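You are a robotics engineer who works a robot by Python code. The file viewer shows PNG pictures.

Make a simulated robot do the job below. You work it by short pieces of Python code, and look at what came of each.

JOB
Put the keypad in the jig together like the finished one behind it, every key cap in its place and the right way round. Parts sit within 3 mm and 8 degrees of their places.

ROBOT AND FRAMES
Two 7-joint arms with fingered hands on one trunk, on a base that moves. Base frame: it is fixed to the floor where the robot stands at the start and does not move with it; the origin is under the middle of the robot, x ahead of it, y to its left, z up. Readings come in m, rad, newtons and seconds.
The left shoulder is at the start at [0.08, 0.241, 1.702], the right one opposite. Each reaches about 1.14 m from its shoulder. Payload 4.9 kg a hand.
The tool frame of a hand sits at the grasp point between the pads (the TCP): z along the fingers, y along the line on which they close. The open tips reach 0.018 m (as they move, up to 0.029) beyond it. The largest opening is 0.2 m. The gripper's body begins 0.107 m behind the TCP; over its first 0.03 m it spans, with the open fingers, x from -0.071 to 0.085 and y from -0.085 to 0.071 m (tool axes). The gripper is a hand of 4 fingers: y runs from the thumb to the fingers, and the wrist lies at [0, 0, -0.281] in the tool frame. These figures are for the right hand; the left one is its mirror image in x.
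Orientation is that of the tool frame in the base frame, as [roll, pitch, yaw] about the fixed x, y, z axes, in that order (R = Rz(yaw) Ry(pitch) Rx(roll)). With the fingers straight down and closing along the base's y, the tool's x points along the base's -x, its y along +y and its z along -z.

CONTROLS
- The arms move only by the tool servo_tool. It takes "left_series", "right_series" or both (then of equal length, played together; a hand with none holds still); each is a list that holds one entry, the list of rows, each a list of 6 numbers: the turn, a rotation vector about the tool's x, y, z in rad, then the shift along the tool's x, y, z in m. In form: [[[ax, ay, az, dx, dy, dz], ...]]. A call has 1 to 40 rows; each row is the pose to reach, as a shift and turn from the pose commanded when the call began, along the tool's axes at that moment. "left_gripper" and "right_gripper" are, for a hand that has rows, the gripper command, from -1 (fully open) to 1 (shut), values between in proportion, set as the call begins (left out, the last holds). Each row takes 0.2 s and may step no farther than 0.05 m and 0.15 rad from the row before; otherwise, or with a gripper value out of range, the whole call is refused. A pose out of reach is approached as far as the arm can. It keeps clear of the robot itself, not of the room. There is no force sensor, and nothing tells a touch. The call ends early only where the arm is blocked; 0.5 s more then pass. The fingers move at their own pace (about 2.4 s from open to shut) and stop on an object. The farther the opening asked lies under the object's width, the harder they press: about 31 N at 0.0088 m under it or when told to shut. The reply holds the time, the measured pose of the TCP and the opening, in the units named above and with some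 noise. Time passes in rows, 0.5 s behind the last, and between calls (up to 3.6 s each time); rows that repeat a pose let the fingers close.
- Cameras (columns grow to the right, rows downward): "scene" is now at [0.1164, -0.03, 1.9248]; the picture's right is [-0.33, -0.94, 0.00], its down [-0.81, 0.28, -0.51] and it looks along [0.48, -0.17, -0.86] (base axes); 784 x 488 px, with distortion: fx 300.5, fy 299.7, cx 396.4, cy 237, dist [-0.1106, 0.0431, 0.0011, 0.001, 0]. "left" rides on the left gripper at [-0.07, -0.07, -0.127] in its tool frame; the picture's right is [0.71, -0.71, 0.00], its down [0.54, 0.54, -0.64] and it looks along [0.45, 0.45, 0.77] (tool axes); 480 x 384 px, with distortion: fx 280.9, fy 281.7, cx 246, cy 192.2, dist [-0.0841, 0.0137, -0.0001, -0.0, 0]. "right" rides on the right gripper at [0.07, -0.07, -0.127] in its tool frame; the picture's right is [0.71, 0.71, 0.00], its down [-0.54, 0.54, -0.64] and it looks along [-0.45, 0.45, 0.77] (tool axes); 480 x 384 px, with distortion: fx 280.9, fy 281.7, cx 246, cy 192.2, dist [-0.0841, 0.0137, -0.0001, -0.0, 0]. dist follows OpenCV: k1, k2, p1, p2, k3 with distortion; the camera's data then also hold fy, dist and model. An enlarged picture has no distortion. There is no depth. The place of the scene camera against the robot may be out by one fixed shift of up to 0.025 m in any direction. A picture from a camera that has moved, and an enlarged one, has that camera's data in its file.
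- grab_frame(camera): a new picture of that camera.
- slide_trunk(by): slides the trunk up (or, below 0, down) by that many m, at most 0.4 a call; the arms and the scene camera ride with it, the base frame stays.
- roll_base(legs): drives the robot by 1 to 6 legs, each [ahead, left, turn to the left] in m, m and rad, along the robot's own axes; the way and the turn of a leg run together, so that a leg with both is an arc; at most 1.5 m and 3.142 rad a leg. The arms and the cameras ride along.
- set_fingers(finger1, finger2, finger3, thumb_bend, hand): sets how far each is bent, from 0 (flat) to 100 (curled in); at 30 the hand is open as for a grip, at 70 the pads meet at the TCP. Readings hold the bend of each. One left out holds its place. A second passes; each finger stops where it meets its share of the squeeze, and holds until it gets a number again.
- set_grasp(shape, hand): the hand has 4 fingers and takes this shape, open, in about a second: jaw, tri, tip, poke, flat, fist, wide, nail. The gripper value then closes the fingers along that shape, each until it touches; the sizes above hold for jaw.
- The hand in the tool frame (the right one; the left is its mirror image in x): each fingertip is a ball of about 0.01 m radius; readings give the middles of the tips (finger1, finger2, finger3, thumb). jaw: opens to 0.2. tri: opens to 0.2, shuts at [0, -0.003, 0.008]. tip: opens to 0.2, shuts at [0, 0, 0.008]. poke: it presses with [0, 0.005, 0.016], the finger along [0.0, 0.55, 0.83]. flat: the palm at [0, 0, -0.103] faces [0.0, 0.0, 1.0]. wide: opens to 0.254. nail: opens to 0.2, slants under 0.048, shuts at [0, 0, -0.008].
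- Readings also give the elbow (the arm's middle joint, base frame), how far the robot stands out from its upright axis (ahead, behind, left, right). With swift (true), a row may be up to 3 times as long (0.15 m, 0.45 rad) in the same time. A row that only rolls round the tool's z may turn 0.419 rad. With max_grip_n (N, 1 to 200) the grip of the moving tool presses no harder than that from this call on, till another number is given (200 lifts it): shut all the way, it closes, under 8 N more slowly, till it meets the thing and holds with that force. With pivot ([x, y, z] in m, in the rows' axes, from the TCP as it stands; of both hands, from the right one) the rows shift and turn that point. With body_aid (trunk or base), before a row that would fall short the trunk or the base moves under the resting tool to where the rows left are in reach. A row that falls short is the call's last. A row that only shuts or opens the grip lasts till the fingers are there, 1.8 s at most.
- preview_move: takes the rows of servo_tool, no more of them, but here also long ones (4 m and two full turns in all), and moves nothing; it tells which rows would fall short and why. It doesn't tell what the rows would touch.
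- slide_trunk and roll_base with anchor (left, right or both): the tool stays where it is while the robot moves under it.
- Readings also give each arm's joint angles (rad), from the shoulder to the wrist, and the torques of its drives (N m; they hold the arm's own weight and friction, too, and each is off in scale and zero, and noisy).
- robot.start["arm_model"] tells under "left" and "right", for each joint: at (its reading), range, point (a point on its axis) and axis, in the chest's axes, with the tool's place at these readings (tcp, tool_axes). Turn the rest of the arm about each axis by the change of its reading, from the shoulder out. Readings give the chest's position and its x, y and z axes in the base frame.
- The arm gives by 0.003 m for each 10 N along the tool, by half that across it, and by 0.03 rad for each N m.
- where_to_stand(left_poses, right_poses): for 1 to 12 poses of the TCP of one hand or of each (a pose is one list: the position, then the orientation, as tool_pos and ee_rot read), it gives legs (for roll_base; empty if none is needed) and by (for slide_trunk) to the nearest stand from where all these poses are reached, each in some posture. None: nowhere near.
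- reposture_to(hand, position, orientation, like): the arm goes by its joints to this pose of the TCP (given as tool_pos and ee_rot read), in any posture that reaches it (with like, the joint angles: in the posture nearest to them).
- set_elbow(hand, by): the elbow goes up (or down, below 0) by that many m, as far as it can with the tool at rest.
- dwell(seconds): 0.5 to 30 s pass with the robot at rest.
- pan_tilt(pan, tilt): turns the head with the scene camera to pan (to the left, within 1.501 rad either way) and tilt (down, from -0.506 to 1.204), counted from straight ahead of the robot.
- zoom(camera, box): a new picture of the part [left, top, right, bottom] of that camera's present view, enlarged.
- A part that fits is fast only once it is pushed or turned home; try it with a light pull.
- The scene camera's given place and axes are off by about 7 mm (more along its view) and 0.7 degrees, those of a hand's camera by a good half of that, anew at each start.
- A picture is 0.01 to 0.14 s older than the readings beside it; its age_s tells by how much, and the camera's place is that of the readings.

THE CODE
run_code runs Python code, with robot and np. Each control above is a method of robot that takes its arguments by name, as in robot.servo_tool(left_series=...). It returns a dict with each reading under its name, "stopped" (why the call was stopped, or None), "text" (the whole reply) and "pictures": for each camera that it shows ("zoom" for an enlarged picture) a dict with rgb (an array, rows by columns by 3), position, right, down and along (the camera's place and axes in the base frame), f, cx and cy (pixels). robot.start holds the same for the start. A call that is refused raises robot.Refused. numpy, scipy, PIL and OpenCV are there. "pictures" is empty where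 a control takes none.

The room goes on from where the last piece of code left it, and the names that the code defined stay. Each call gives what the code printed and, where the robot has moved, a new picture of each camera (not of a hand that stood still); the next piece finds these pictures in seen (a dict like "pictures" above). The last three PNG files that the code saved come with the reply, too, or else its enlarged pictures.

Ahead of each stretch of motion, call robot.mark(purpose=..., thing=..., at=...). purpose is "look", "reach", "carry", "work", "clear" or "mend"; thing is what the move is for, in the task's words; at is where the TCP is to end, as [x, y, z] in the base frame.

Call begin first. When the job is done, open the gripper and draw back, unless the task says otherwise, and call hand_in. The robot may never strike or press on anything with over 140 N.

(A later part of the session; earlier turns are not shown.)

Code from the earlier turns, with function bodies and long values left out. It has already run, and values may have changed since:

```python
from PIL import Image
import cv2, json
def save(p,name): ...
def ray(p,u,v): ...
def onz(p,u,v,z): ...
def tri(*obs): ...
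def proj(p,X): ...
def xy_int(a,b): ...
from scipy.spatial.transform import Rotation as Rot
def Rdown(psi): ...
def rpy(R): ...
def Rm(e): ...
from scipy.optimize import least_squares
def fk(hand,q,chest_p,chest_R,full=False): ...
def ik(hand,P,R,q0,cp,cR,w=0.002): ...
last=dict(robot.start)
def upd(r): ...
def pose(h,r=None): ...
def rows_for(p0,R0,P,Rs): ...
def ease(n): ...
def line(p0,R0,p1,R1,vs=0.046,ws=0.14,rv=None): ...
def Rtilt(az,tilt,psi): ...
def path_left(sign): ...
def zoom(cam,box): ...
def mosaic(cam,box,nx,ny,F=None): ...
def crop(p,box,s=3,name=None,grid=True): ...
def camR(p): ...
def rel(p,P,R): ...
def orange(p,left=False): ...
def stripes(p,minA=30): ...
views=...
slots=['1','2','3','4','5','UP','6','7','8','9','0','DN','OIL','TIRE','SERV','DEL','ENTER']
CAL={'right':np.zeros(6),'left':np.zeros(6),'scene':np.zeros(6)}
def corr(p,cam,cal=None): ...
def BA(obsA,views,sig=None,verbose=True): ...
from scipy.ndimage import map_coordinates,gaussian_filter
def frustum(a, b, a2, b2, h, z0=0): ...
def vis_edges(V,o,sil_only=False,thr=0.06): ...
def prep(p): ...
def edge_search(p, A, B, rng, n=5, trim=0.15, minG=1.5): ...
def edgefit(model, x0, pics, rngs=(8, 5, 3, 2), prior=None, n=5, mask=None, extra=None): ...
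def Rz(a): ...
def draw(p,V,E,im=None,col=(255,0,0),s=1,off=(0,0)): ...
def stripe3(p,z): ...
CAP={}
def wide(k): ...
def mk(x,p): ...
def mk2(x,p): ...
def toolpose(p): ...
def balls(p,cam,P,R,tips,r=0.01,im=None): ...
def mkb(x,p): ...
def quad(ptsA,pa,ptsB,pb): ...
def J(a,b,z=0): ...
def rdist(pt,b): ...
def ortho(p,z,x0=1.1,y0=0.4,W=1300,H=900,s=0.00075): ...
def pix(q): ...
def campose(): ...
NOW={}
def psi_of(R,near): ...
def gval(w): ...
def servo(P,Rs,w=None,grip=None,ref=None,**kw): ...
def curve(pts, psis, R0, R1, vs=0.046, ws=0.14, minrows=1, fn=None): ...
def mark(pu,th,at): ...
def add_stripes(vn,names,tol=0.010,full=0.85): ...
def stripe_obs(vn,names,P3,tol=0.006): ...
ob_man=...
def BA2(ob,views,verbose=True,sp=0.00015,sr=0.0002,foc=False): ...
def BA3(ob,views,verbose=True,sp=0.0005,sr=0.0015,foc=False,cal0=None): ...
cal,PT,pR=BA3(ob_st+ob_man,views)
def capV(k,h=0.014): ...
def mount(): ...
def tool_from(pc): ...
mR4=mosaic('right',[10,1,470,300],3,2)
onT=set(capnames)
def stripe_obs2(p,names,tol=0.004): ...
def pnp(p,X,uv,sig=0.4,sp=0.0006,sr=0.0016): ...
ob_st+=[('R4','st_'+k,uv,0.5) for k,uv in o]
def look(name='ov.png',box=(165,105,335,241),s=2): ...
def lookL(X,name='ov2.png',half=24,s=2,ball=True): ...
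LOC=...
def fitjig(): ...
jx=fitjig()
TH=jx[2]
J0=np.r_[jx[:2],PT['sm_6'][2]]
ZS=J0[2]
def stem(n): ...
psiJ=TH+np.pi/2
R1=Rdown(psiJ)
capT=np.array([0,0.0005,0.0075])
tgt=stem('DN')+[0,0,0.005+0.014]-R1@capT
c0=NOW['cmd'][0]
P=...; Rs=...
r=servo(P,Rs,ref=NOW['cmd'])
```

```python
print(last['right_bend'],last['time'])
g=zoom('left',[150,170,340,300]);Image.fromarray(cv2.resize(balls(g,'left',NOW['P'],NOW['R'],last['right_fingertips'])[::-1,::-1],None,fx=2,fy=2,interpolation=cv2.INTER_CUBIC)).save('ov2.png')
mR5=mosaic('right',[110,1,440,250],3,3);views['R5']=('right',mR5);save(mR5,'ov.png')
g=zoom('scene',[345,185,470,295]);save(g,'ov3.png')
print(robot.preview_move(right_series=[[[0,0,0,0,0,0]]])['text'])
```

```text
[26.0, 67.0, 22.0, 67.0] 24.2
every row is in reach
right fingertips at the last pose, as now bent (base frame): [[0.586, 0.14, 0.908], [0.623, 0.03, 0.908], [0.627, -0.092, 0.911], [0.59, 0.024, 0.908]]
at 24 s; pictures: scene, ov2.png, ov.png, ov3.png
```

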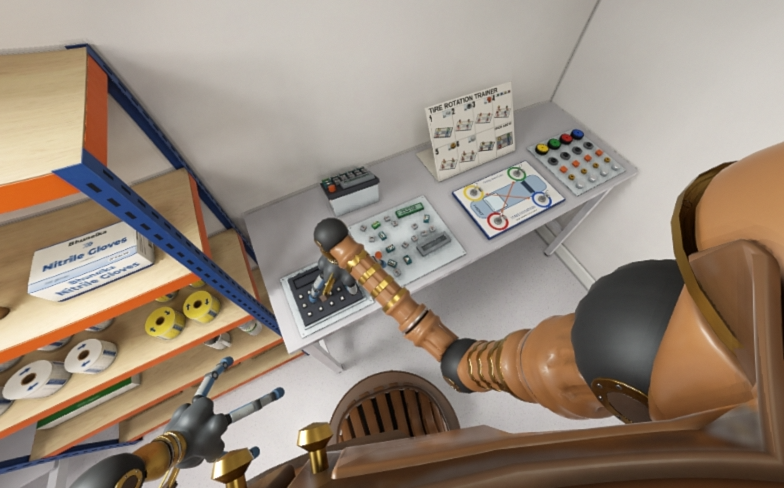

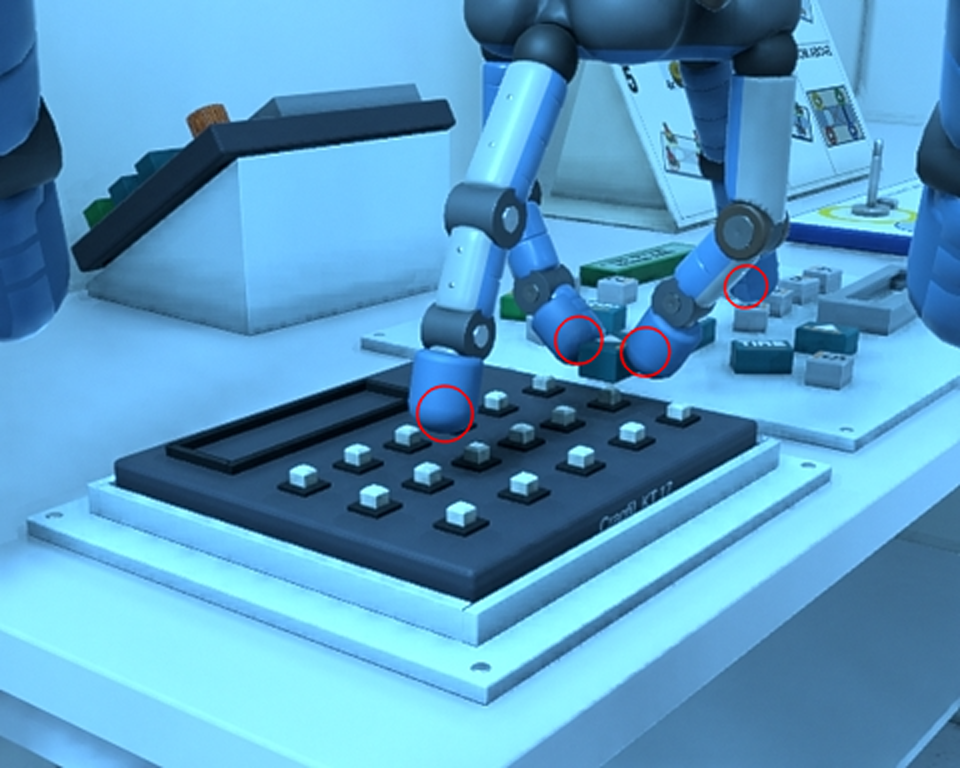

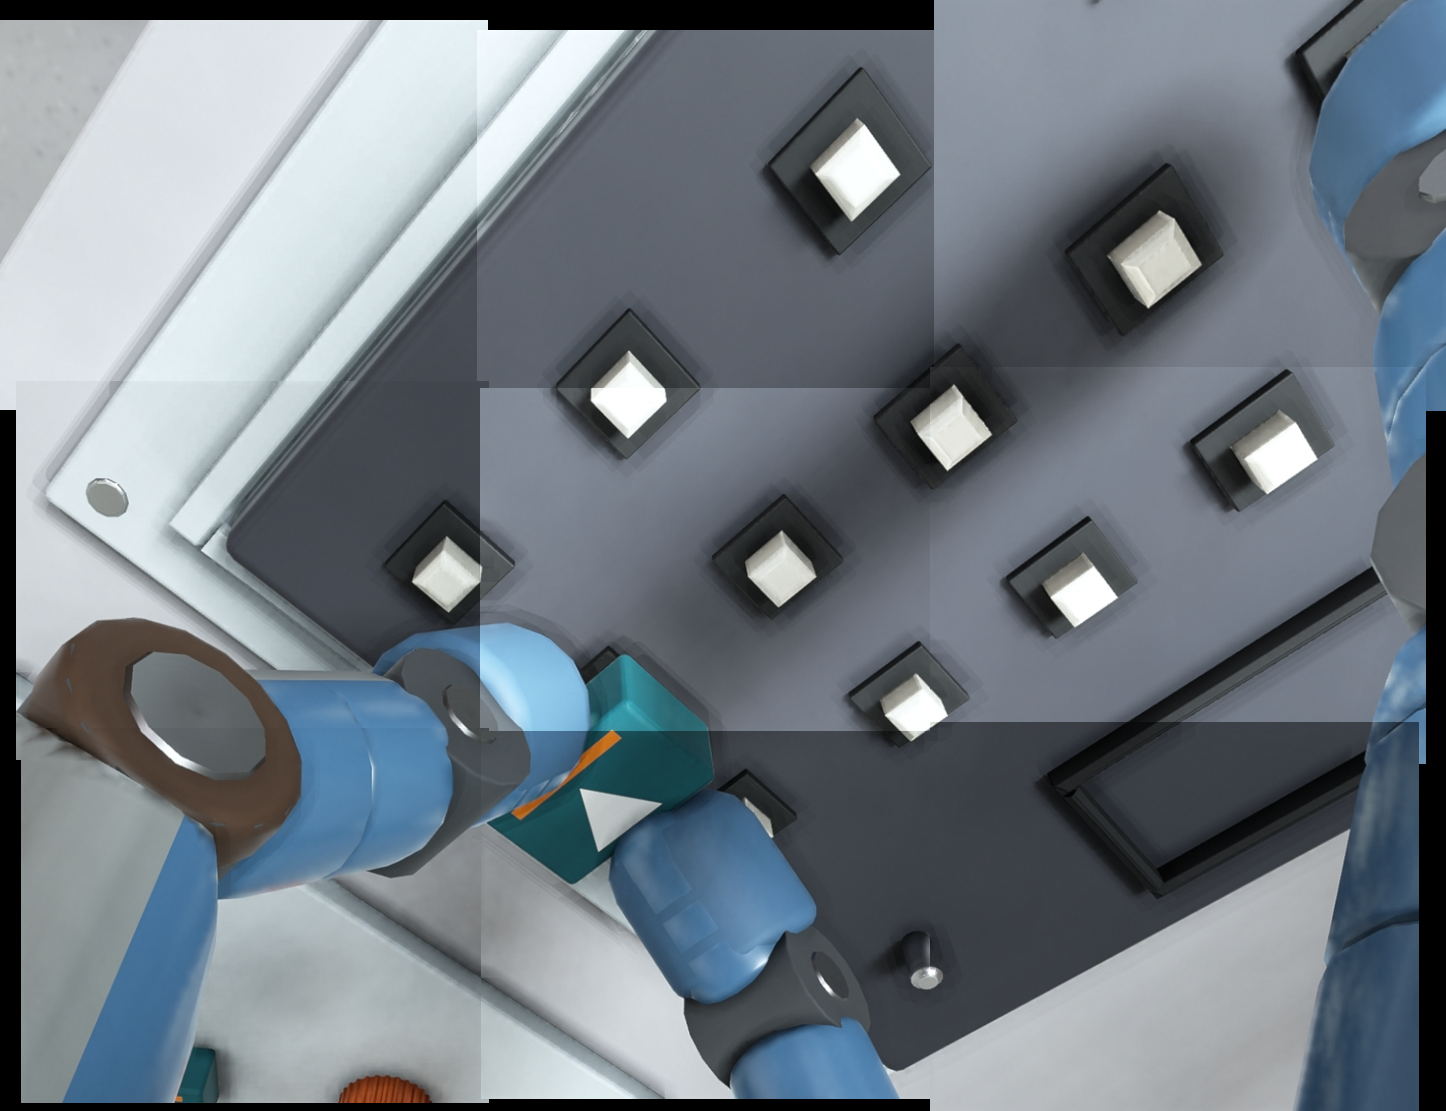

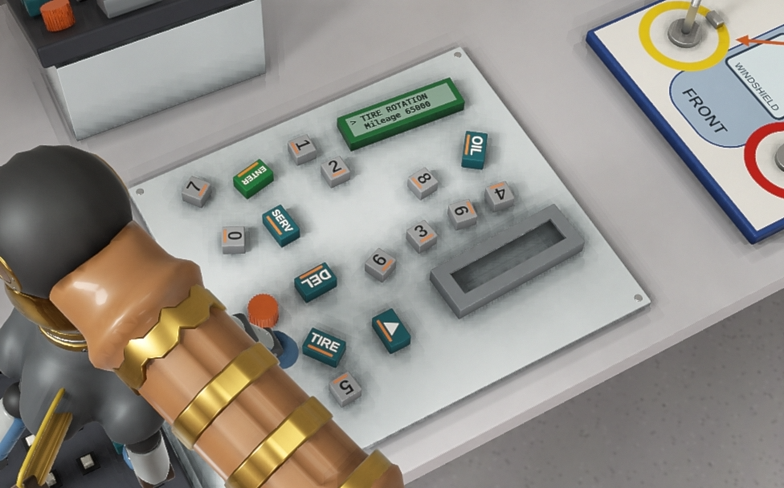

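```python
from scipy.spatial import ConvexHull
def hull_edges(uv):
    h=ConvexHull(uv).vertices;return [(h[i],h[(i+1)%len(h)]) for i in range(len(h))]   # ccw in (u,v): outward normal = (dv,-du)
def seg_ray_dist(o,D,a,b):
    ts=np.linspace(0,1,8);Q=a[None]+ts[:,None]*(b-a)[None]-o
    al=D@Q.T;d=np.sqrt(np.maximum((Q**2).sum(1)[None]-al**2,0));return d.min(1)
def finger_caps(P,R,tips):
    out=[]
    for i,t in enumerate(np.array(tips)):
        if i in(1,3):
            sg=1 if i==1 else -1
            a=t+[0,sg*0.002,-0.001];b=t+[0,sg*0.016,-0.014];c=t+[0,sg*0.040,-0.052];e=np.array([0,sg*0.045,-0.11])
            out+=[(P+R@a,P+R@b,0.0128),(P+R@b,P+R@c,0.0135),(P+R@c,P+R@e,0.015)]
        else:
            out+=[(P+R@t,P+R@np.array([np.sign(t[0])*0.045,0,-0.11]),0.016)]
    return out
def occl(p,uv,X,caps_,boxes=()):
    o=p['position'];D=np.c_[(uv-[p['cx'],p['cy']])/p['f'],np.ones(len(uv))]@camR(p).T;D/=np.linalg.norm(D,axis=1)[:,None]
    m=np.zeros(len(uv),bool)
    for a,b,r in caps_: m|=seg_ray_dist(o,D,a,b)<r
    dep=np.linalg.norm(X-o)
    for V in boxes:
        if np.linalg.norm(V.mean(0)-o)<dep and ((V-o)@p['along']>0.01).all():
            h=cv2.convexHull(proj(p,V).astype(np.float32));mg=0.0008*p['f']/dep
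            m|=np.array([cv2.pointPolygonTest(h,(float(u),float(v)),True)>-mg for u,v in uv])
    return m
def sil_points(p,V,rad,rng,caps_=(),boxes=(),step=0.003,pol=None,minG=2.0):
    uv=proj(p,V);dep=(V-p['position'])@p['along'];out=[]
    if dep.min()<0.02: return np.zeros((0,8))
    for i,j in hull_edges(uv):
        d=uv[j]-uv[i];L=np.linalg.norm(d)
        if L<7: continue
        d/=L;nn=np.array([d[1],-d[0]]);ro=rad*np.linalg.norm(V[i]+V[j]-2*p['position'])/2*p['f']/((dep[i]+dep[j])/2)**2 if rad else 0
        ro=rad*p['f']/((dep[i]+dep[j])/2)
        n=int(np.clip(np.linalg.norm(V[i]-V[j])/step,1,10))
        for t,pt,n2,g in edge_search(p,uv[i]+nn*ro,uv[j]+nn*ro,rng,n,trim=0.1,minG=minG):
            if pol:
                fl=prep(p);a=pt-nn*2.5;b=pt+nn*2.5
                if (map_coordinates(fl[1],[[a[1]],[a[0]]],order=1)[0]-map_coordinates(fl[1],[[b[1]],[b[0]]],order=1)[0])*pol<0: continue
            if p['rgb'][int(np.clip(pt[1]-6,0,None)):int(pt[1]+6),int(np.clip(pt[0]-6,0,None)):int(pt[0]+6)].sum(2).min()==0 and p.get('mos',True) and (p['rgb'][int(np.clip(pt[1]-6,0,None)):int(pt[1]+6),int(np.clip(pt[0]-6,0,None)):int(pt[0]+6)].sum(2)==0).mean()>0.15: continue
            out.append((i,j,pt[0],pt[1],ro,min(1,np.sqrt(g/12)),*[0,0]))
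    out=np.array(out).reshape(-1,8)
    if len(out) and (len(caps_) or len(boxes)): out=out[~occl(p,out[:,2:4],V.mean(0),caps_,boxes)]
    return out
def sil_res(p,V,m):
    uv=proj(p,V);a=uv[m[:,0].astype(int)];d=uv[m[:,1].astype(int)]-a;d/=np.linalg.norm(d,axis=1)[:,None]
    return ((m[:,2:4]-a)*np.stack([d[:,1],-d[:,0]],1)).sum(1)-m[:,4]
SD=dict(w=0.007,top=0.005,hs=0.0047,hc=0.0012)
def stemV(c,sd=None,th=None):
    s=sd or SD;w=s['w']
    V=np.r_[frustum(w,w,w,w,s['hs'],z0=-s['hs']-s['hc']),frustum(s['top'],s['top'],s['top'],s['top'],0)[:4]]
    return V@Rz(TH if th is None else th).T+c
def mkcam(p,d):
    R=camR(p);q=dict(p);q['position']=p['position']+R@d[3:];q['right'],q['down'],q['along']=(R@Rot.from_rotvec(d[:3]).as_matrix()).T;return q
STEM={n:stem(n) for n in slots}
def locate(p,free,caps_,boxes=(),rngs=(16,9,5,3,2),sp=0.001,sr=0.003,ret=False):
    prep(p);d=np.zeros(6);H,W=p['rgb'].shape[:2]
    for rng in rngs:
        q=mkcam(p,d);M={}
        for n in free:
            u,v=proj(q,STEM[n])[0]
            if (STEM[n]-q['position'])@q['along']>0.03 and 0<u<W and 0<v<H:
                m=sil_points(q,stemV(STEM[n]),0,rng,caps_,boxes,pol=1,minG=4)
                if len(m)>=3: M[n]=m
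        def f(d):
            q=mkcam(p,d);return np.concatenate([sil_res(q,stemV(STEM[n]),m)*m[:,5] for n,m in M.items()]+[d[:3]/sr,d[3:]/sp])
        s=least_squares(f,d,loss='cauchy',f_scale=max(0.8,rng/4),x_scale='jac');d=s.x
    q=mkcam(p,d);print('locate',list(M),'d',(d*1000).round(2),'med',np.median(np.abs(s.fun[:-6])).round(2))
    return (q,M) if ret else q
def drawhull(p,V,im,col=(255,0,0),rad=0,s=1):
    uv=proj(p,V)
    if rad:
        ro=rad*p['f']/((V.mean(0)-p['position'])@p['along']);an=np.linspace(0,2*np.pi,16)
        uv=(uv[:,None]+ro*np.stack([np.cos(an),np.sin(an)],1)[None]).reshape(-1,2)
    h=cv2.convexHull((((uv+0.5)*s-0.5)*16).astype(np.int32));cv2.polylines(im,[h],True,col,1,cv2.LINE_AA,4)
mL5=mosaic('left',[185,185,315,250],2,1)
FC=finger_caps(NOW['P'],NOW['R'],last['right_fingertips'])
capbox=[capV('DN')@Rz(TH).T+NOW['P']+NOW['R']@capT]
qR,MR=locate(corr(mR5,'right'),slots,FC,capbox,ret=True);qL,ML=locate(corr(mL5,'left'),slots,FC,capbox,rngs=(10,6,4,2,2),ret=True)
for q,M,nm,s in((qR,MR,'ov.png',1),(qL,ML,'ov2.png',2)):
    im=cv2.resize(q['rgb'],None,fx=s,fy=s,interpolation=cv2.INTER_CUBIC)
    for n in M:
        drawhull(q,stemV(STEM[n]),im,s=s)
        for m in M[n]: cv2.circle(im,tuple(((m[2:4]+.5)*s).astype(int)),1,(0,255,0),-1)
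    Image.fromarray(im if s==1 else im[::-1,::-1]).save(nm)
print(tool_from(qR)[0],NOW['cmd'][0])
```

```text
locate ['4', '5', 'UP', '8', '9', '0', 'SERV', 'DEL', 'ENTER'] d [-2.84  7.53  8.99 -1.58 -2.07  0.22] med 0.43
locate ['1', '2', '3', '5', 'UP', '6', '7', '8', '9', '0', 'DN', 'OIL', 'TIRE', 'SERV', 'DEL', 'ENTER'] d [ 3.12  4.95 -0.   -2.14 -0.02 -0.02] med 0.27
[0.6067 0.0264 0.9135] [0.6074 0.0279 0.9143]
at 24 s; pictures: ov.png, ov2.png
```

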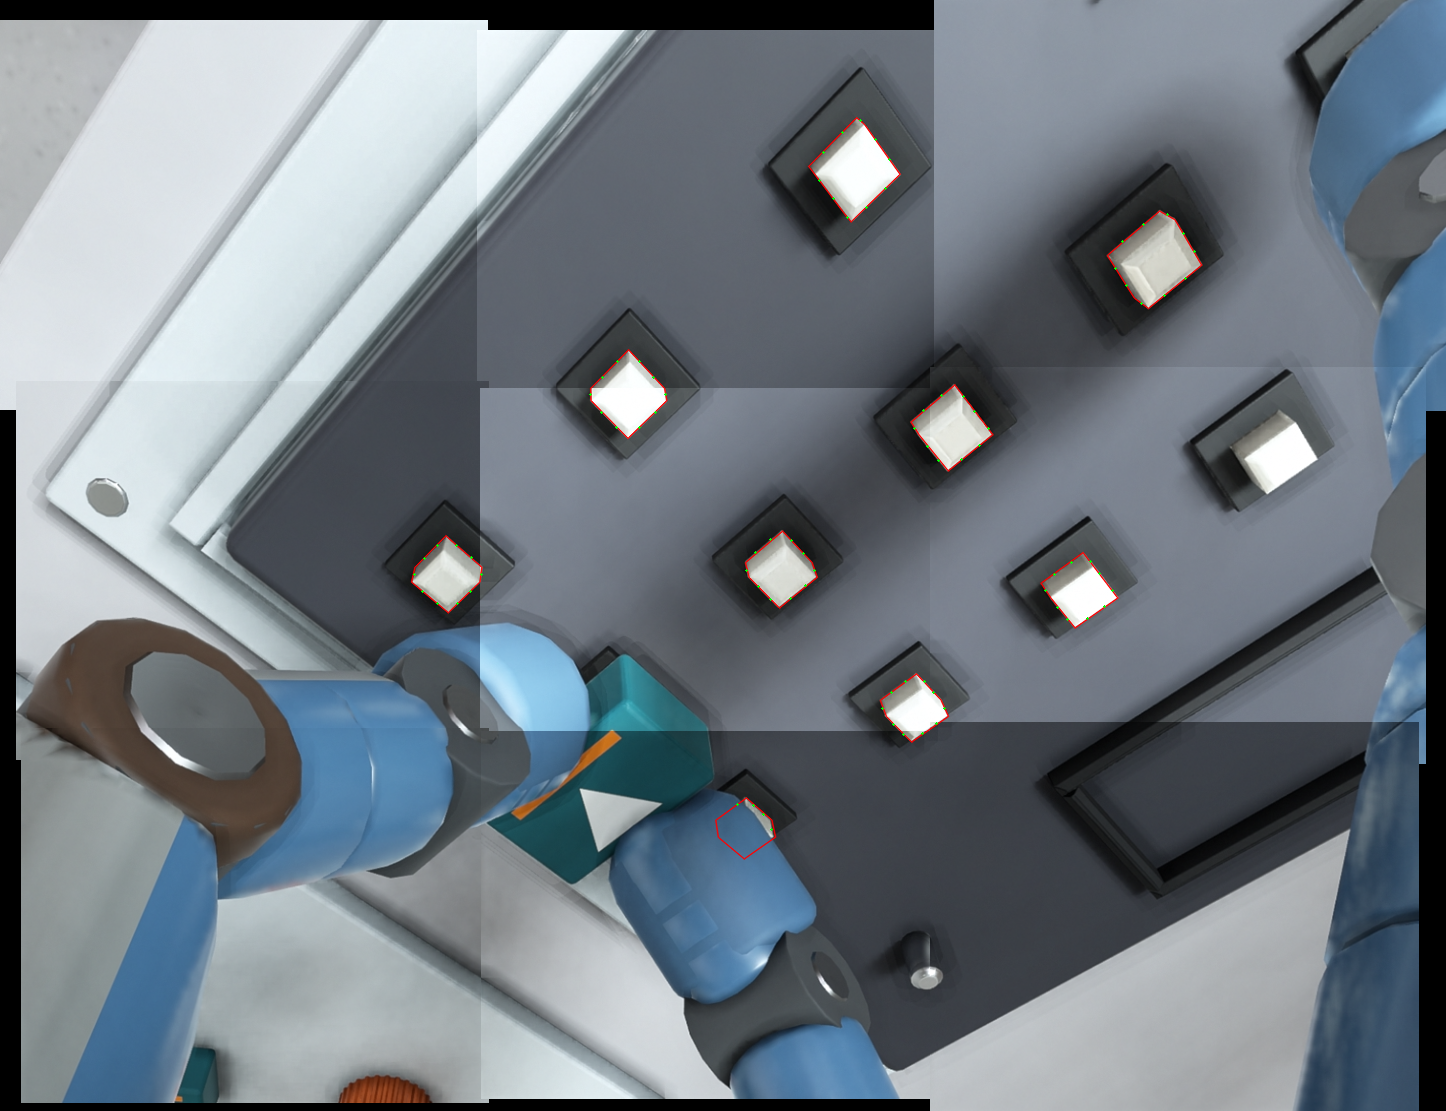

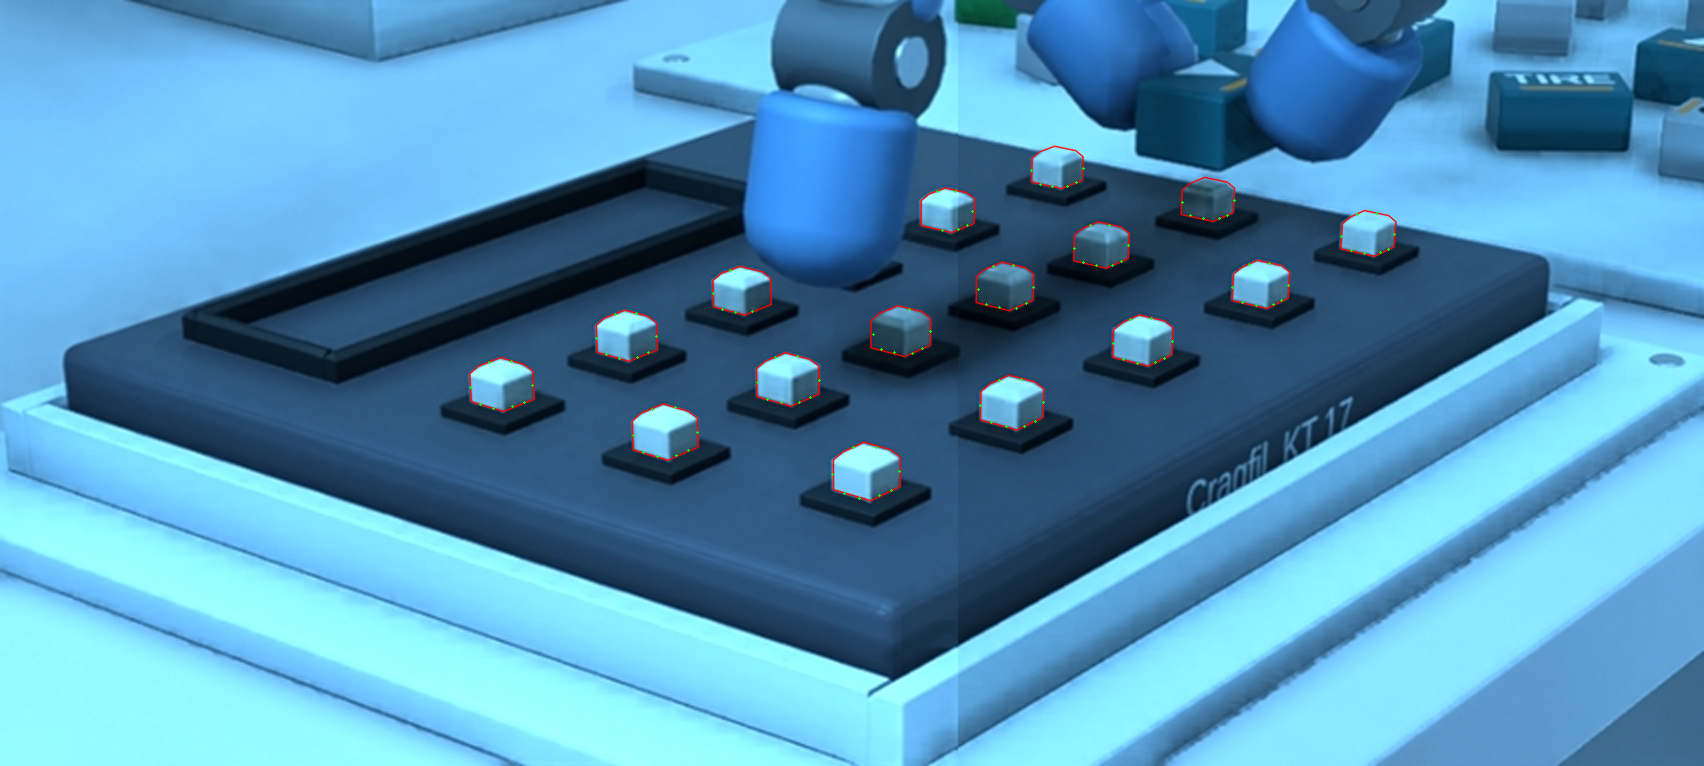

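```python
views['L5']=('left',mL5)
Q={'R5':(qR,FC,capbox),'L5':(qL,FC,capbox)}
for vn in('L0','L2','S2'): Q[vn]=(locate(pR[vn],slots,(),(),rngs=(4,3,2)),(),())
def stemfit():
    global SD
    MM={v:{n:sil_points(q,stemV(STEM[n]),0,2.5,fc,bx,pol=1,minG=4,step=0.002) for n in slots if 0<proj(q,STEM[n])[0,0]<q['rgb'].shape[1] and 0<proj(q,STEM[n])[0,1]<q['rgb'].shape[0]} for v,(q,fc,bx) in Q.items()}
    vs=list(Q)
    def grid(g): 
        return {n:np.array([{'UP':g[2],'DN':g[2],'ENTER':g[2]}.get(n,(slots.index(n)%6)*g[0] if slots.index(n)<12 else g[3]+(slots.index(n)-12)*(g[2]-g[3])/4),(1-slots.index(n)//6)*g[1]]) for n in slots}
    def f(x):
        sd=dict(zip(('w','top','hs','hc'),x[:4]));L=grid(x[4:8]);res=[]
        for i,v in enumerate(vs):
            d=x[8+6*i:14+6*i];q=mkcam({k:a for k,a in Q[v][0].items() if k not in('rgb','fl')},d)
            for n,m in MM[v].items():
                if len(m)>2: res.append((sil_res(q,stemV(J(*L[n],ZS),sd),m)-x[-len(vs)+i])*m[:,5])
            res+=[d[:3]/0.01,d[3:]/0.002]
        res.append([(x[5]-0.034)/1e-5,(x[2]+x[3]-0.0059)/1e-4]);res.append(x[-len(vs):]/0.3)
        return np.concatenate(res)
    s=least_squares(f,np.r_[[SD[k] for k in('w','top','hs','hc')],0.02925,0.034,0.152,0.006,np.zeros(7*len(vs))],loss='soft_l1',f_scale=0.5,x_scale='jac',max_nfev=12)
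    x=s.x;print((x[:8]*1000).round(2),x[-len(vs):],np.median(np.abs(s.fun)))
    SD=dict(zip(('w','top','hs','hc'),x[:4]));L=grid(x[4:8])
    for n in slots: STEM[n]=J(*L[n],ZS);LOC[n]=tuple(L[n]*1000)
    for i,v in enumerate(vs): Q[v]=(mkcam(Q[v][0],x[8+6*i:14+6*i]),)+Q[v][1:]
    return MM
MM=stemfit();MM=stemfit()
ob_sm=[]
for v in Q:
    for n,m in MM[v].items():
        if len(m)>=6: ob_sm.append((v,'sm_'+n,proj(Q[v][0],STEM[n])[0],0.4))
ob_man2=[o for o in ob_man if not o[1].startswith('sm_')]+[('R5','J_fr',np.array([107,497.]),1.0),('R5','shaft',np.array([927,980.]),1.5)]
ob_st=[o for o in ob_st if not(o[0]=='R4' and o[1]=='st_DN')]
cal,PTn,pRn=BA3(ob_st+ob_man2+ob_sm,views)
print({k:((PTn[k]-PT[k])*1000).round(1) for k in ['st_6','st_7','st_5','st_OIL','sm_6','sm_DN','sm_ENTER']})
```

```text
locate ['1', '2', '3', '4', '5', 'UP', '6', '7', '8', '9', '0', 'DN', 'OIL', 'TIRE', 'SERV', 'DEL', 'ENTER'] d [ 2.98  8.52  6.25 -4.41 -0.07  1.97] med 0.38
locate ['1', '2', '3', '4', '5', 'UP', '6', '7', '8', '9', '0', 'DN', 'OIL', 'TIRE', 'SERV', 'DEL', 'ENTER'] d [ 2.75  4.62  0.83 -2.34  0.76 -1.03] med 0.33
locate ['1', '2', '3', '4', '5', 'UP', '6', '7', '8', '9', '0', 'DN', 'OIL', 'TIRE', 'SERV', 'DEL', 'ENTER'] d [19.1  -0.09  4.97  0.2  20.74  3.05] med 0.17
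[  6.98   4.42   4.68   1.2   29.35  34.   152.67   5.66] [ 0.1241 -0.0726  0.0484 -0.0861 -0.0824] 0.14688030389992984
[  6.99   4.47   4.68   1.19  29.38  34.   152.83   5.59] [ 0.1145 -0.0903  0.0582 -0.1151 -0.0982] 0.1270266836021844
L0 21 rms 0.22 dv [ 0.23 -0.04  0.14 -0.04  0.   -0.22]
L1 6 rms 0.4 dv [-1.57 -0.89  0.03 -0.25  0.34  0.08]
L2 23 rms 0.25 dv [ 0.77  0.39  0.32  0.36 -0.09 -0.13]
L5 16 rms 0.05 dv [ 0.38  0.76 -0.83 -0.02 -0.23  0.23]
R0 20 rms 0.34 dv [-0.7   1.81 -0.83  0.41 -0.25  0.36]
R1 19 rms 0.19 dv [ 1.1   1.71  0.19 -0.41 -0.03 -0.66]
R2 19 rms 0.15 dv [-1.48 -0.07 -1.81  0.13  0.85  0.16]
R3 9 rms 0.19 dv [ 0.37 -1.    1.5  -0.52 -0.03  0.62]
R4 9 rms 0.12 dv [ 0.03 -0.82  0.6   0.65 -0.02 -0.02]
R5 11 rms 0.28 dv [ 0.66 -0.69  0.03 -0.19 -0.19 -0.6 ]
S0 11 rms 0.11 dv [-0.01 -0.04 -0.18 -0.01  0.01  0.03]
S1 25 rms 0.24 dv [-0.11  0.17  0.05  0.03 -0.01 -0.23]
S2 41 rms 0.19 dv [ 0.25 -0.17 -0.   -0.01  0.01  0.2 ]
cal [[ 0.0051  0.0007 -0.001  -0.0011 -0.0023  0.0001]
 [ 0.0054  0.0085 -0.0084  0.0004 -0.0008 -0.0041]
 [ 0.0104 -0.0025 -0.0126  0.0122  0.0047  0.0083]] 
sd [[0.0009 0.0013 0.0012 0.0005 0.0003 0.0003]
 [0.0012 0.0016 0.0011 0.0008 0.0007 0.0008]
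 [0.002  0.002  0.0014 0.0021 0.0021 0.001 ]] cost 33.82128887533172
{'st_6': array([-0. , -0.2, -0.3]), 'st_7': array([ 0.2, -0.4, -0.3]), 'st_5': array([-0. , -0.2, -0.3]), 'st_OIL': array([ 0. , -0.3, -0.3]), 'sm_6': array([0.1, 0.4, 0.6]), 'sm_DN': array([ 0.5, -0.4,  0.6]), 'sm_ENTER': array([ 0.4, -0.4,  0.6])}
at 24 s; pictures: none, as the robot has not moved
```

```python
stDN=PT['st_DN'].copy();CAL.update(cal);PT=PTn;pR=pRn;ZC=PT['st_6'][2]
jx=fitjig();TH=jx[2];J0=np.r_[jx[:2],PT['sm_6'][2]];ZS=J0[2];psiJ=TH+np.pi/2
for n in slots: STEM[n]=J(LOC[n][0]/1000,LOC[n][1]/1000,ZS)
onT.discard('DN')
def update_caps():
    for k in onT:
        ths=[]
        for vn in('R0','R1','R2','R3','R4','S2'):
            for c,th,L,W in SS3[vn]:
                if np.linalg.norm(c-PT['st_'+k])<0.001: ths.append(CAP[k][2]+((th-CAP[k][2]+np.pi/2)%np.pi-np.pi/2))
        th=np.median(ths);CAP[k]=np.r_[(PT['st_'+k]+0.0065*np.array([-np.sin(th),np.cos(th),0]))[:2],th]
SS3={vn:stripe3(pR[vn],ZC) for vn in('R0','R1','R2','R3','R4','S2')};update_caps()
RAD=0.0010
def capIn(k,rad=RAD):
    d=0.030 if wide(k) else 0.018
    return frustum(d-2*rad,0.018-2*rad,d-2*rad,0.018-2*rad,0.014-2*rad,z0=-0.014+rad)
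def stripeV(k):
    L=0.0205 if wide(k) else 0.0123
    return frustum(L,0.002,L,0.002,0,z0=0.0002)[:4]+[0,-0.0065,0]
def stripe_points(p,V,rng):
    m=sil_points(p,V,0,rng,step=0.0015,minG=4)
    if not len(m): return m
    uv=proj(p,V);keep=[];fl=prep(p)
    for r in m:
        d=uv[int(r[1])]-uv[int(r[0])];d/=np.linalg.norm(d);nn=np.array([d[1],-d[0]])
        a=r[2:4]-nn*3;b=r[2:4]+nn*3.5
        ca=[map_coordinates(fl[c],[[a[1]],[a[0]]],order=1)[0] for c in range(3)];cb=[map_coordinates(fl[c],[[b[1]],[b[0]]],order=1)[0] for c in range(3)]
        keep.append(ca[0]>1.6*ca[2] and cb[0]<1.3*cb[2] and cb[2]<1.22*cb[1])
    return m[np.array(keep)]
def blue_out(p,V,m):
    # drop edge points that have finger blue on either side (right camera)
    if not len(m): return m
    uv=proj(p,V);keep=[];fl=prep(p)
    for r in m:
        d=uv[int(r[1])]-uv[int(r[0])];d/=np.linalg.norm(d);nn=np.array([d[1],-d[0]]);ok=True
        for s in(-4,4):
            a=r[2:4]+nn*s;c=[map_coordinates(fl[c],[[a[1]],[a[0]]],order=1)[0] for c in range(3)]
            if c[2]>1.25*c[1] and c[2]>1.6*c[0]: ok=False
        keep.append(ok)
    return m[np.array(keep)]
def capfit(k,C0,Rc0,pics,fc,sp=(0.002,0.002,0.001),sr=0.04,rngs=(14,8,5,3,2),boxes=(),Vin=None,rad=RAD,stripe=True):
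    x=np.zeros(6);Vi=capIn(k) if Vin is None else Vin;Sv=stripeV(k)
    def T(V,x): return V@(Rc0@Rot.from_rotvec(x[:3]).as_matrix()).T+C0+Rc0@x[3:]
    for rng in rngs:
        M=[]
        for cam,p in pics:
            sc=p['f']/np.linalg.norm(C0-p['position'])/9000;r_=max(2,rng*sc)
            if cam=='right':
                f2=[(a,b,r-0.003) for a,b,r in fc]
                M.append((p,Vi,blue_out(p,T(Vi,x),sil_points(p,T(Vi,x),rad,r_,f2,boxes,step=0.0018)),1.0))
                if stripe: M.append((p,Sv,stripe_points(p,T(Sv,x),r_),1.0))
            else: M.append((p,Vi,sil_points(p,T(Vi,x),rad,r_,fc,boxes,step=0.0018),1.3))
        def f(x): return np.concatenate([sil_res(p,T(V,x),m)*m[:,5]*w/0.8 for p,V,m,w in M if len(m)]+[x[:3]/sr,x[3:]/np.array(sp)])
        s=least_squares(f,x,loss='cauchy',f_scale=max(1,rng/4),x_scale='jac');x=s.x
    C=C0+Rc0@x[3:];Rc=Rc0@Rot.from_rotvec(x[:3]).as_matrix()
    sd=np.sqrt(np.diag(np.linalg.inv(s.jac.T@s.jac)))
    return C,Rc,M,dict(n=[len(m[2]) for m in M],med=float(np.median(np.abs(s.fun[:-6])).round(2)),sd=(sd*[57.3,57.3,57.3,1000,1000,1000]).round(2))
def show(k,C,Rc,M,slot=None,name='ov.png',Vin=None,rad=RAD,half=0.028):
    tiles=[];seenp=[]
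    for p,V,m,w in M:
        if any(p is q for q in seenp): continue
        seenp.append(p);c=proj(p,C-[0,0,0.010])[0];s=330/(half*p['f']/np.linalg.norm(C-p['position']))
        A=np.array([[s,0,330-s*c[0]],[0,s,330-s*c[1]]]);q=dict(p);q['f']=p['f']*s;q['cx']=A[0]@[p['cx'],p['cy'],1];q['cy']=A[1]@[p['cx'],p['cy'],1]
        im=cv2.warpAffine(p['rgb'],A,(660,660),flags=cv2.INTER_CUBIC)
        drawhull(q,(capIn(k) if Vin is None else Vin)@Rc.T+C,im,rad=rad)
        if Vin is None: drawhull(q,stripeV(k)@Rc.T+C,im,col=(255,255,0))
        if slot: drawhull(q,stemV(STEM[slot]),im,col=(255,0,255))
        for p2,V,m,w in M:
            if p2 is p:
                for r in m: cv2.circle(im,tuple((A@[r[2],r[3],1]).round().astype(int)),2,(0,255,0),-1)
        tiles.append(im[::-1,::-1])
    Image.fromarray(np.hstack(tiles)).save(name)
def report(k,C,Rc,slot):
    B=C+Rc@[0,0,-0.014];e=(B-STEM[slot])@Rz(TH)*1000;rv=np.degrees(Rot.from_matrix(Rz(TH).T@Rc).as_rotvec())
    print(f'{k}: bottom - stem top (right,up,z) mm {e.round(2)}  rot deg {rv.round(2)}');return e,rv
qR=locate(corr(mR5,'right'),slots,FC,capbox);qL=locate(corr(mL5,'left'),slots,FC,capbox,rngs=(6,4,2,2))
Pv,Rv=tool_from(qR);FC=finger_caps(Pv,Rv,last['right_fingertips'])
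RT=np.diag([-1.,1,-1]) # cap axes in tool axes
C,Rc,M,info=capfit('DN',Pv+Rv@capT,Rv@RT,[('right',qR),('left',qL)],FC);print(info);report('DN',C,Rc,'DN');print('in tool',Rv.T@(C-Pv)*1000,Pv,NOW['cmd'][0])
show('DN',C,Rc,M,'DN')
C1,Rc1,M1,info=capfit('DN',Pv+Rv@capT,Rv@RT,[('right',qR)],FC);print(info);report('DN',C1,Rc1,'DN');
```

```text
[ 0.582   0.1786 -1.3992  1.0027] -80.17101304958629 [[0.1, 0.1], [0.1, 0.1], [0.0, 0.1], [-0.0, 0.1], [-0.0, 0.1], [-0.0, 0.2], [0.1, -0.0], [0.1, -0.0], [-0.1, -0.0], [-0.0, -0.0], [-0.0, -0.0], [-0.1, 0.0], [0.1, -0.2], [0.0, -0.2], [-0.0, -0.1], [-0.1, -0.1], [-0.1, -0.1]]
locate ['4', '5', 'UP', '8', '9', '0', 'SERV', 'DEL', 'ENTER'] d [-1.8   1.44  1.59 -0.31 -0.93 -0.45] med 0.26
locate ['1', '2', '3', '5', 'UP', '6', '7', '8', '9', '0', 'DN', 'OIL', 'TIRE', 'SERV', 'DEL', 'ENTER'] d [ 0.22  2.41 -0.38 -0.79 -0.29  0.85] med 0.13
{'n': [26, 9, 17], 'med': 0.4, 'sd': array([0.5 , 0.58, 0.47, 0.14, 0.09, 0.13])}
DN: bottom - stem top (right,up,z) mm [ 2.43 -0.96  4.94]  rot deg [-0.82 -6.37 -0.58]
in tool [0.4981 0.5103 7.3345] [0.6071 0.0265 0.9146] [0.6074 0.0279 0.9143]
{'n': [25, 13], 'med': 0.42, 'sd': array([0.6 , 0.66, 0.42, 0.17, 0.21, 0.38])}
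DN: bottom - stem top (right,up,z) mm [ 1.82 -0.01  4.93]  rot deg [3.05 0.09 0.62]
at 24 s; pictures: ov.png
```

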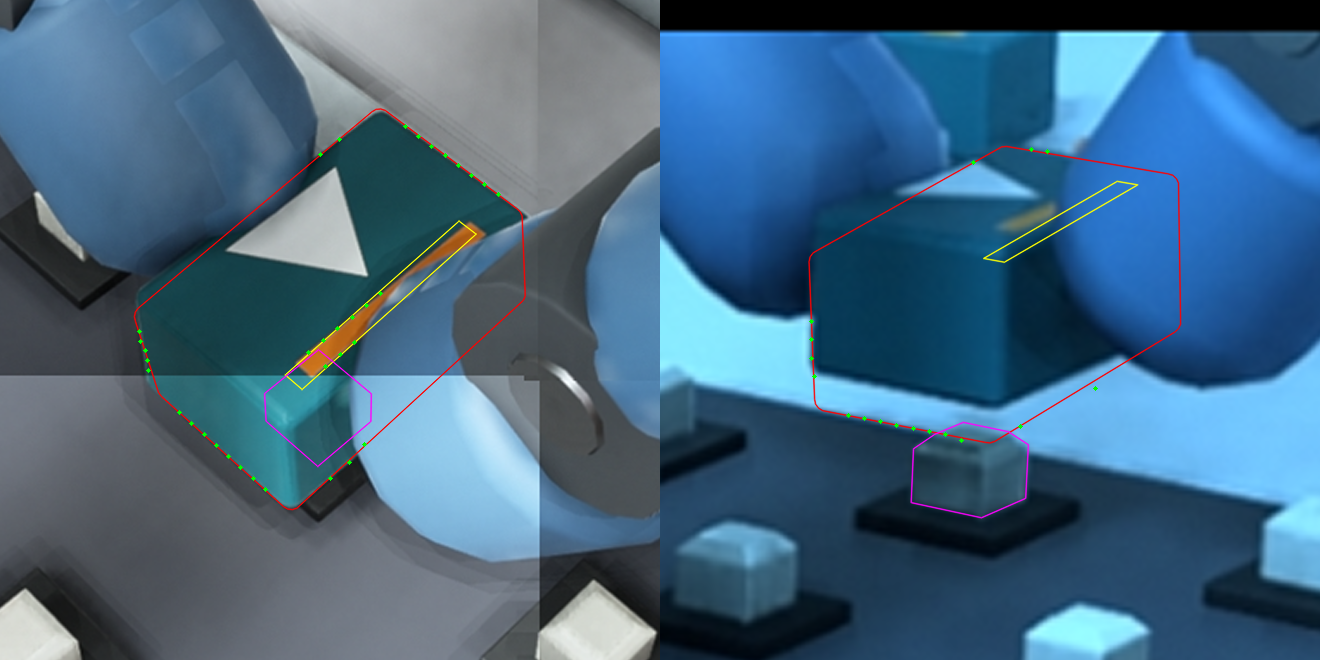

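```python
mL5b=zoom('left',[232,218,292,266]);qLb=mkcam(corr(mL5b,'left'),np.r_[Rot.from_matrix(camR(corr(mL5b,'left')).T@camR(qL)).as_rotvec(),camR(corr(mL5b,'left')).T@(qL['position']-corr(mL5b,'left')['position'])])
def same(pic,q):
    o=dict(pic);o.update({k:q[k] for k in('position','right','down','along')});return o
qRb=same(zoom('right',[205,135,295,207]),qR)
for dz in (0,0.001,0.002):
    d=qR['along']*(-dz/0.766)
    C,Rc,M,info=capfit('DN',C1+d,Rc1,[('right',qRb),('left',qLb)],FC,rngs=(7,5,3,2),sp=(.002,.002,.002));print(info);report('DN',C,Rc,'DN');print('in tool',Rv.T@(C-Pv)*1000)
show('DN',C,Rc,M,'DN')
```

```text
{'n': [27, 13, 0], 'med': 0.49, 'sd': array([0.5 , 0.45, 0.31, 0.14, 0.15, 0.31])}
DN: bottom - stem top (right,up,z) mm [ 1.8  -0.11  4.94]  rot deg [ 2.77 -0.03  0.83]
in tool [-0.4311  0.4725  7.2711]
{'n': [27, 13, 0], 'med': 0.46, 'sd': array([0.5 , 0.45, 0.32, 0.14, 0.15, 0.31])}
DN: bottom - stem top (right,up,z) mm [ 1.79 -0.13  4.97]  rot deg [ 2.76 -0.03  0.82]
in tool [-0.4177  0.4545  7.2388]
{'n': [27, 13, 0], 'med': 0.46, 'sd': array([0.5 , 0.45, 0.32, 0.14, 0.15, 0.31])}
DN: bottom - stem top (right,up,z) mm [ 1.78 -0.14  4.99]  rot deg [ 2.75 -0.02  0.81]
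in tool [-0.4111  0.4455  7.2232]
at 24 s; pictures: ov.png
```

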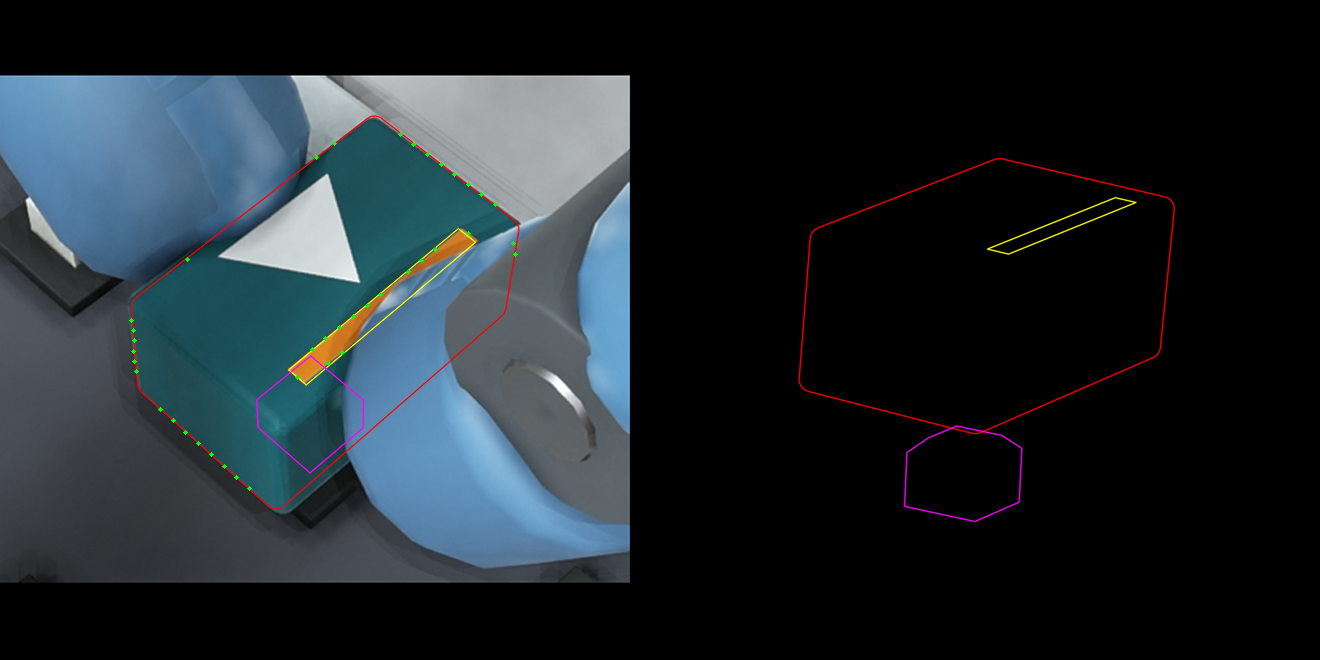

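```python
qLb=same(lookL(C-[0,0,0.010],name=None,half=20),qL)
d=qR['along']*(-0.0025/0.766)
C,Rc,M,info=capfit('DN',C1+d,Rv@RT,[('right',qRb),('left',qLb)],FC,rngs=(10,7,5,3,2),sp=(.002,.002,.002));print(info);report('DN',C,Rc,'DN');print('in tool',Rv.T@(C-Pv)*1000)
show('DN',C,Rc,M,'DN')
def f(x):
    R_=Rc@Rot.from_rotvec(x[:3]).as_matrix();C_=C+x[3:6];rad=RAD
    Vi=frustum(x[6]-2*rad,x[7]-2*rad,x[6]-2*rad,x[7]-2*rad,x[8]-2*rad,z0=-x[8]+rad);Sv=frustum(x[9],x[10],x[9],x[10],0,z0=0.0001)[:4]+[0,x[11],0]
    return np.concatenate([sil_res(p,(Vi if len(V)==8 else Sv)@R_.T+C_,m)*m[:,5]*w for p,V,m,w in M]+[x[:3]/0.03,(x[6:]-x0[6:])/0.001])
x0=np.r_[np.zeros(6),0.03,0.018,0.014,0.0205,0.002,-0.0065]
s=least_squares(f,x0,loss='soft_l1',x_scale='jac');print((s.x*1000).round(2),(np.sqrt(np.diag(np.linalg.inv(s.jac.T@s.jac)))*1000).round(2))
```

```text
{'n': [18, 13, 18], 'med': 0.24, 'sd': array([0.36, 0.34, 0.34, 0.1 , 0.06, 0.09])}
DN: bottom - stem top (right,up,z) mm [ 0.46 -2.24  6.95]  rot deg [-0.79  0.35  0.24]
in tool [ 0.8213 -0.7762  5.2288]
[-6.87  1.87  1.34  0.13 -0.06 -0.06 29.97 18.1  14.   20.51  1.93 -6.55] [9.81 8.97 6.91 0.13 0.1  0.23 0.12 0.22 0.26 0.28 0.1  0.15]
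at 24 s; pictures: ov.png
```

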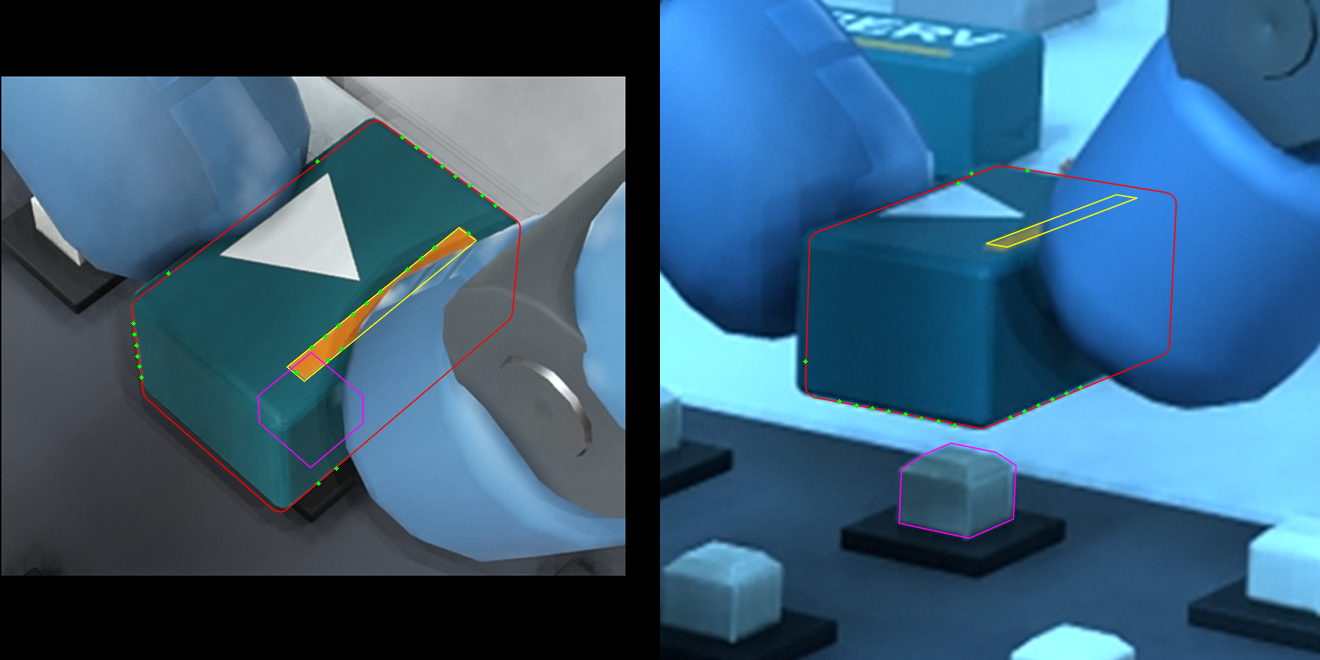

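```python
def boxIn(a,b,h,rad): return frustum(a-2*rad,b-2*rad,a-2*rad,b-2*rad,h-2*rad,z0=-h+rad)
def dimfit(items,x0):
    x=np.array(x0)
    for rng in(6,4,3,2):
        MM=[]
        for k,v in items:
            V=boxIn(*x[:3],x[3])@Rz(CAP[k][2]).T+np.r_[CAP[k][:2],ZC+x[5]]+Rz(CAP[k][2])@[0,x[4],0]
            m=sil_points(pR[v],V,x[3],rng if v in('R3','R4') else max(2,rng/2),step=0.002,minG=4);m[:,4]/=x[3];MM.append(m)
        def f(x):
            res=[]
            for (k,v),m in zip(items,MM):
                V=boxIn(*x[:3],x[3])@Rz(CAP[k][2]).T+np.r_[CAP[k][:2],ZC+x[5]]+Rz(CAP[k][2])@[0,x[4],0];m2=m.copy();m2[:,4]*=x[3];res.append(sil_res(pR[v],V,m2)*m[:,5])
            return np.concatenate(res+[[(x[3]-0.0012)/0.0003,x[5]/0.0002]])
        s=least_squares(f,x,loss='cauchy',f_scale=max(0.7,rng/4),x_scale='jac');x=s.x
    print((x*1000).round(2),(np.sqrt(np.diag(np.linalg.inv(s.jac.T@s.jac)))*1000).round(2),np.median(np.abs(s.fun)));return x
xw=dimfit([('SERV','R3'),('SERV','R4'),('ENTER','R3'),('OIL','R3'),('OIL','R4'),('UP','R4')]+[(k,v) for k in('UP','TIRE','DEL','SERV','OIL','ENTER') for v in('R1','R2')],[0.030,0.0185,0.014,0.0012,0,0])
xn=dimfit([(k,v) for k in('6','2','1') for v in('R3','R4')]+[('8','R4'),('9','R4')]+[(k,v) for k in('5','6','3','9','4','8','7','0') for v in('R1','R2')],[0.0185,0.0185,0.014,0.0012,0,0])
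im=cv2.resize(mR4['rgb'],None,fx=2,fy=2,interpolation=cv2.INTER_CUBIC)
for k in onT:
    x=xw if wide(k) else xn
    drawhull(pR['R4'],boxIn(*x[:3],x[3])@Rz(CAP[k][2]).T+np.r_[CAP[k][:2],ZC+x[5]]+Rz(CAP[k][2])@[0,x[4],0],im,rad=x[3],s=2)
Image.fromarray(im[150:1300,780:2200]).save('ov.png')
```

```text
[29.78 18.75 13.98  0.97  0.12 -0.24] [0.12 0.12 0.14 0.21 0.02 0.08] 0.21233135852460627
[18.93 18.97 13.5   1.14  0.13 -0.12] [0.08 0.1  0.14 0.17 0.02 0.07] 0.37208713323288345
at 24 s; pictures: ov.png
```

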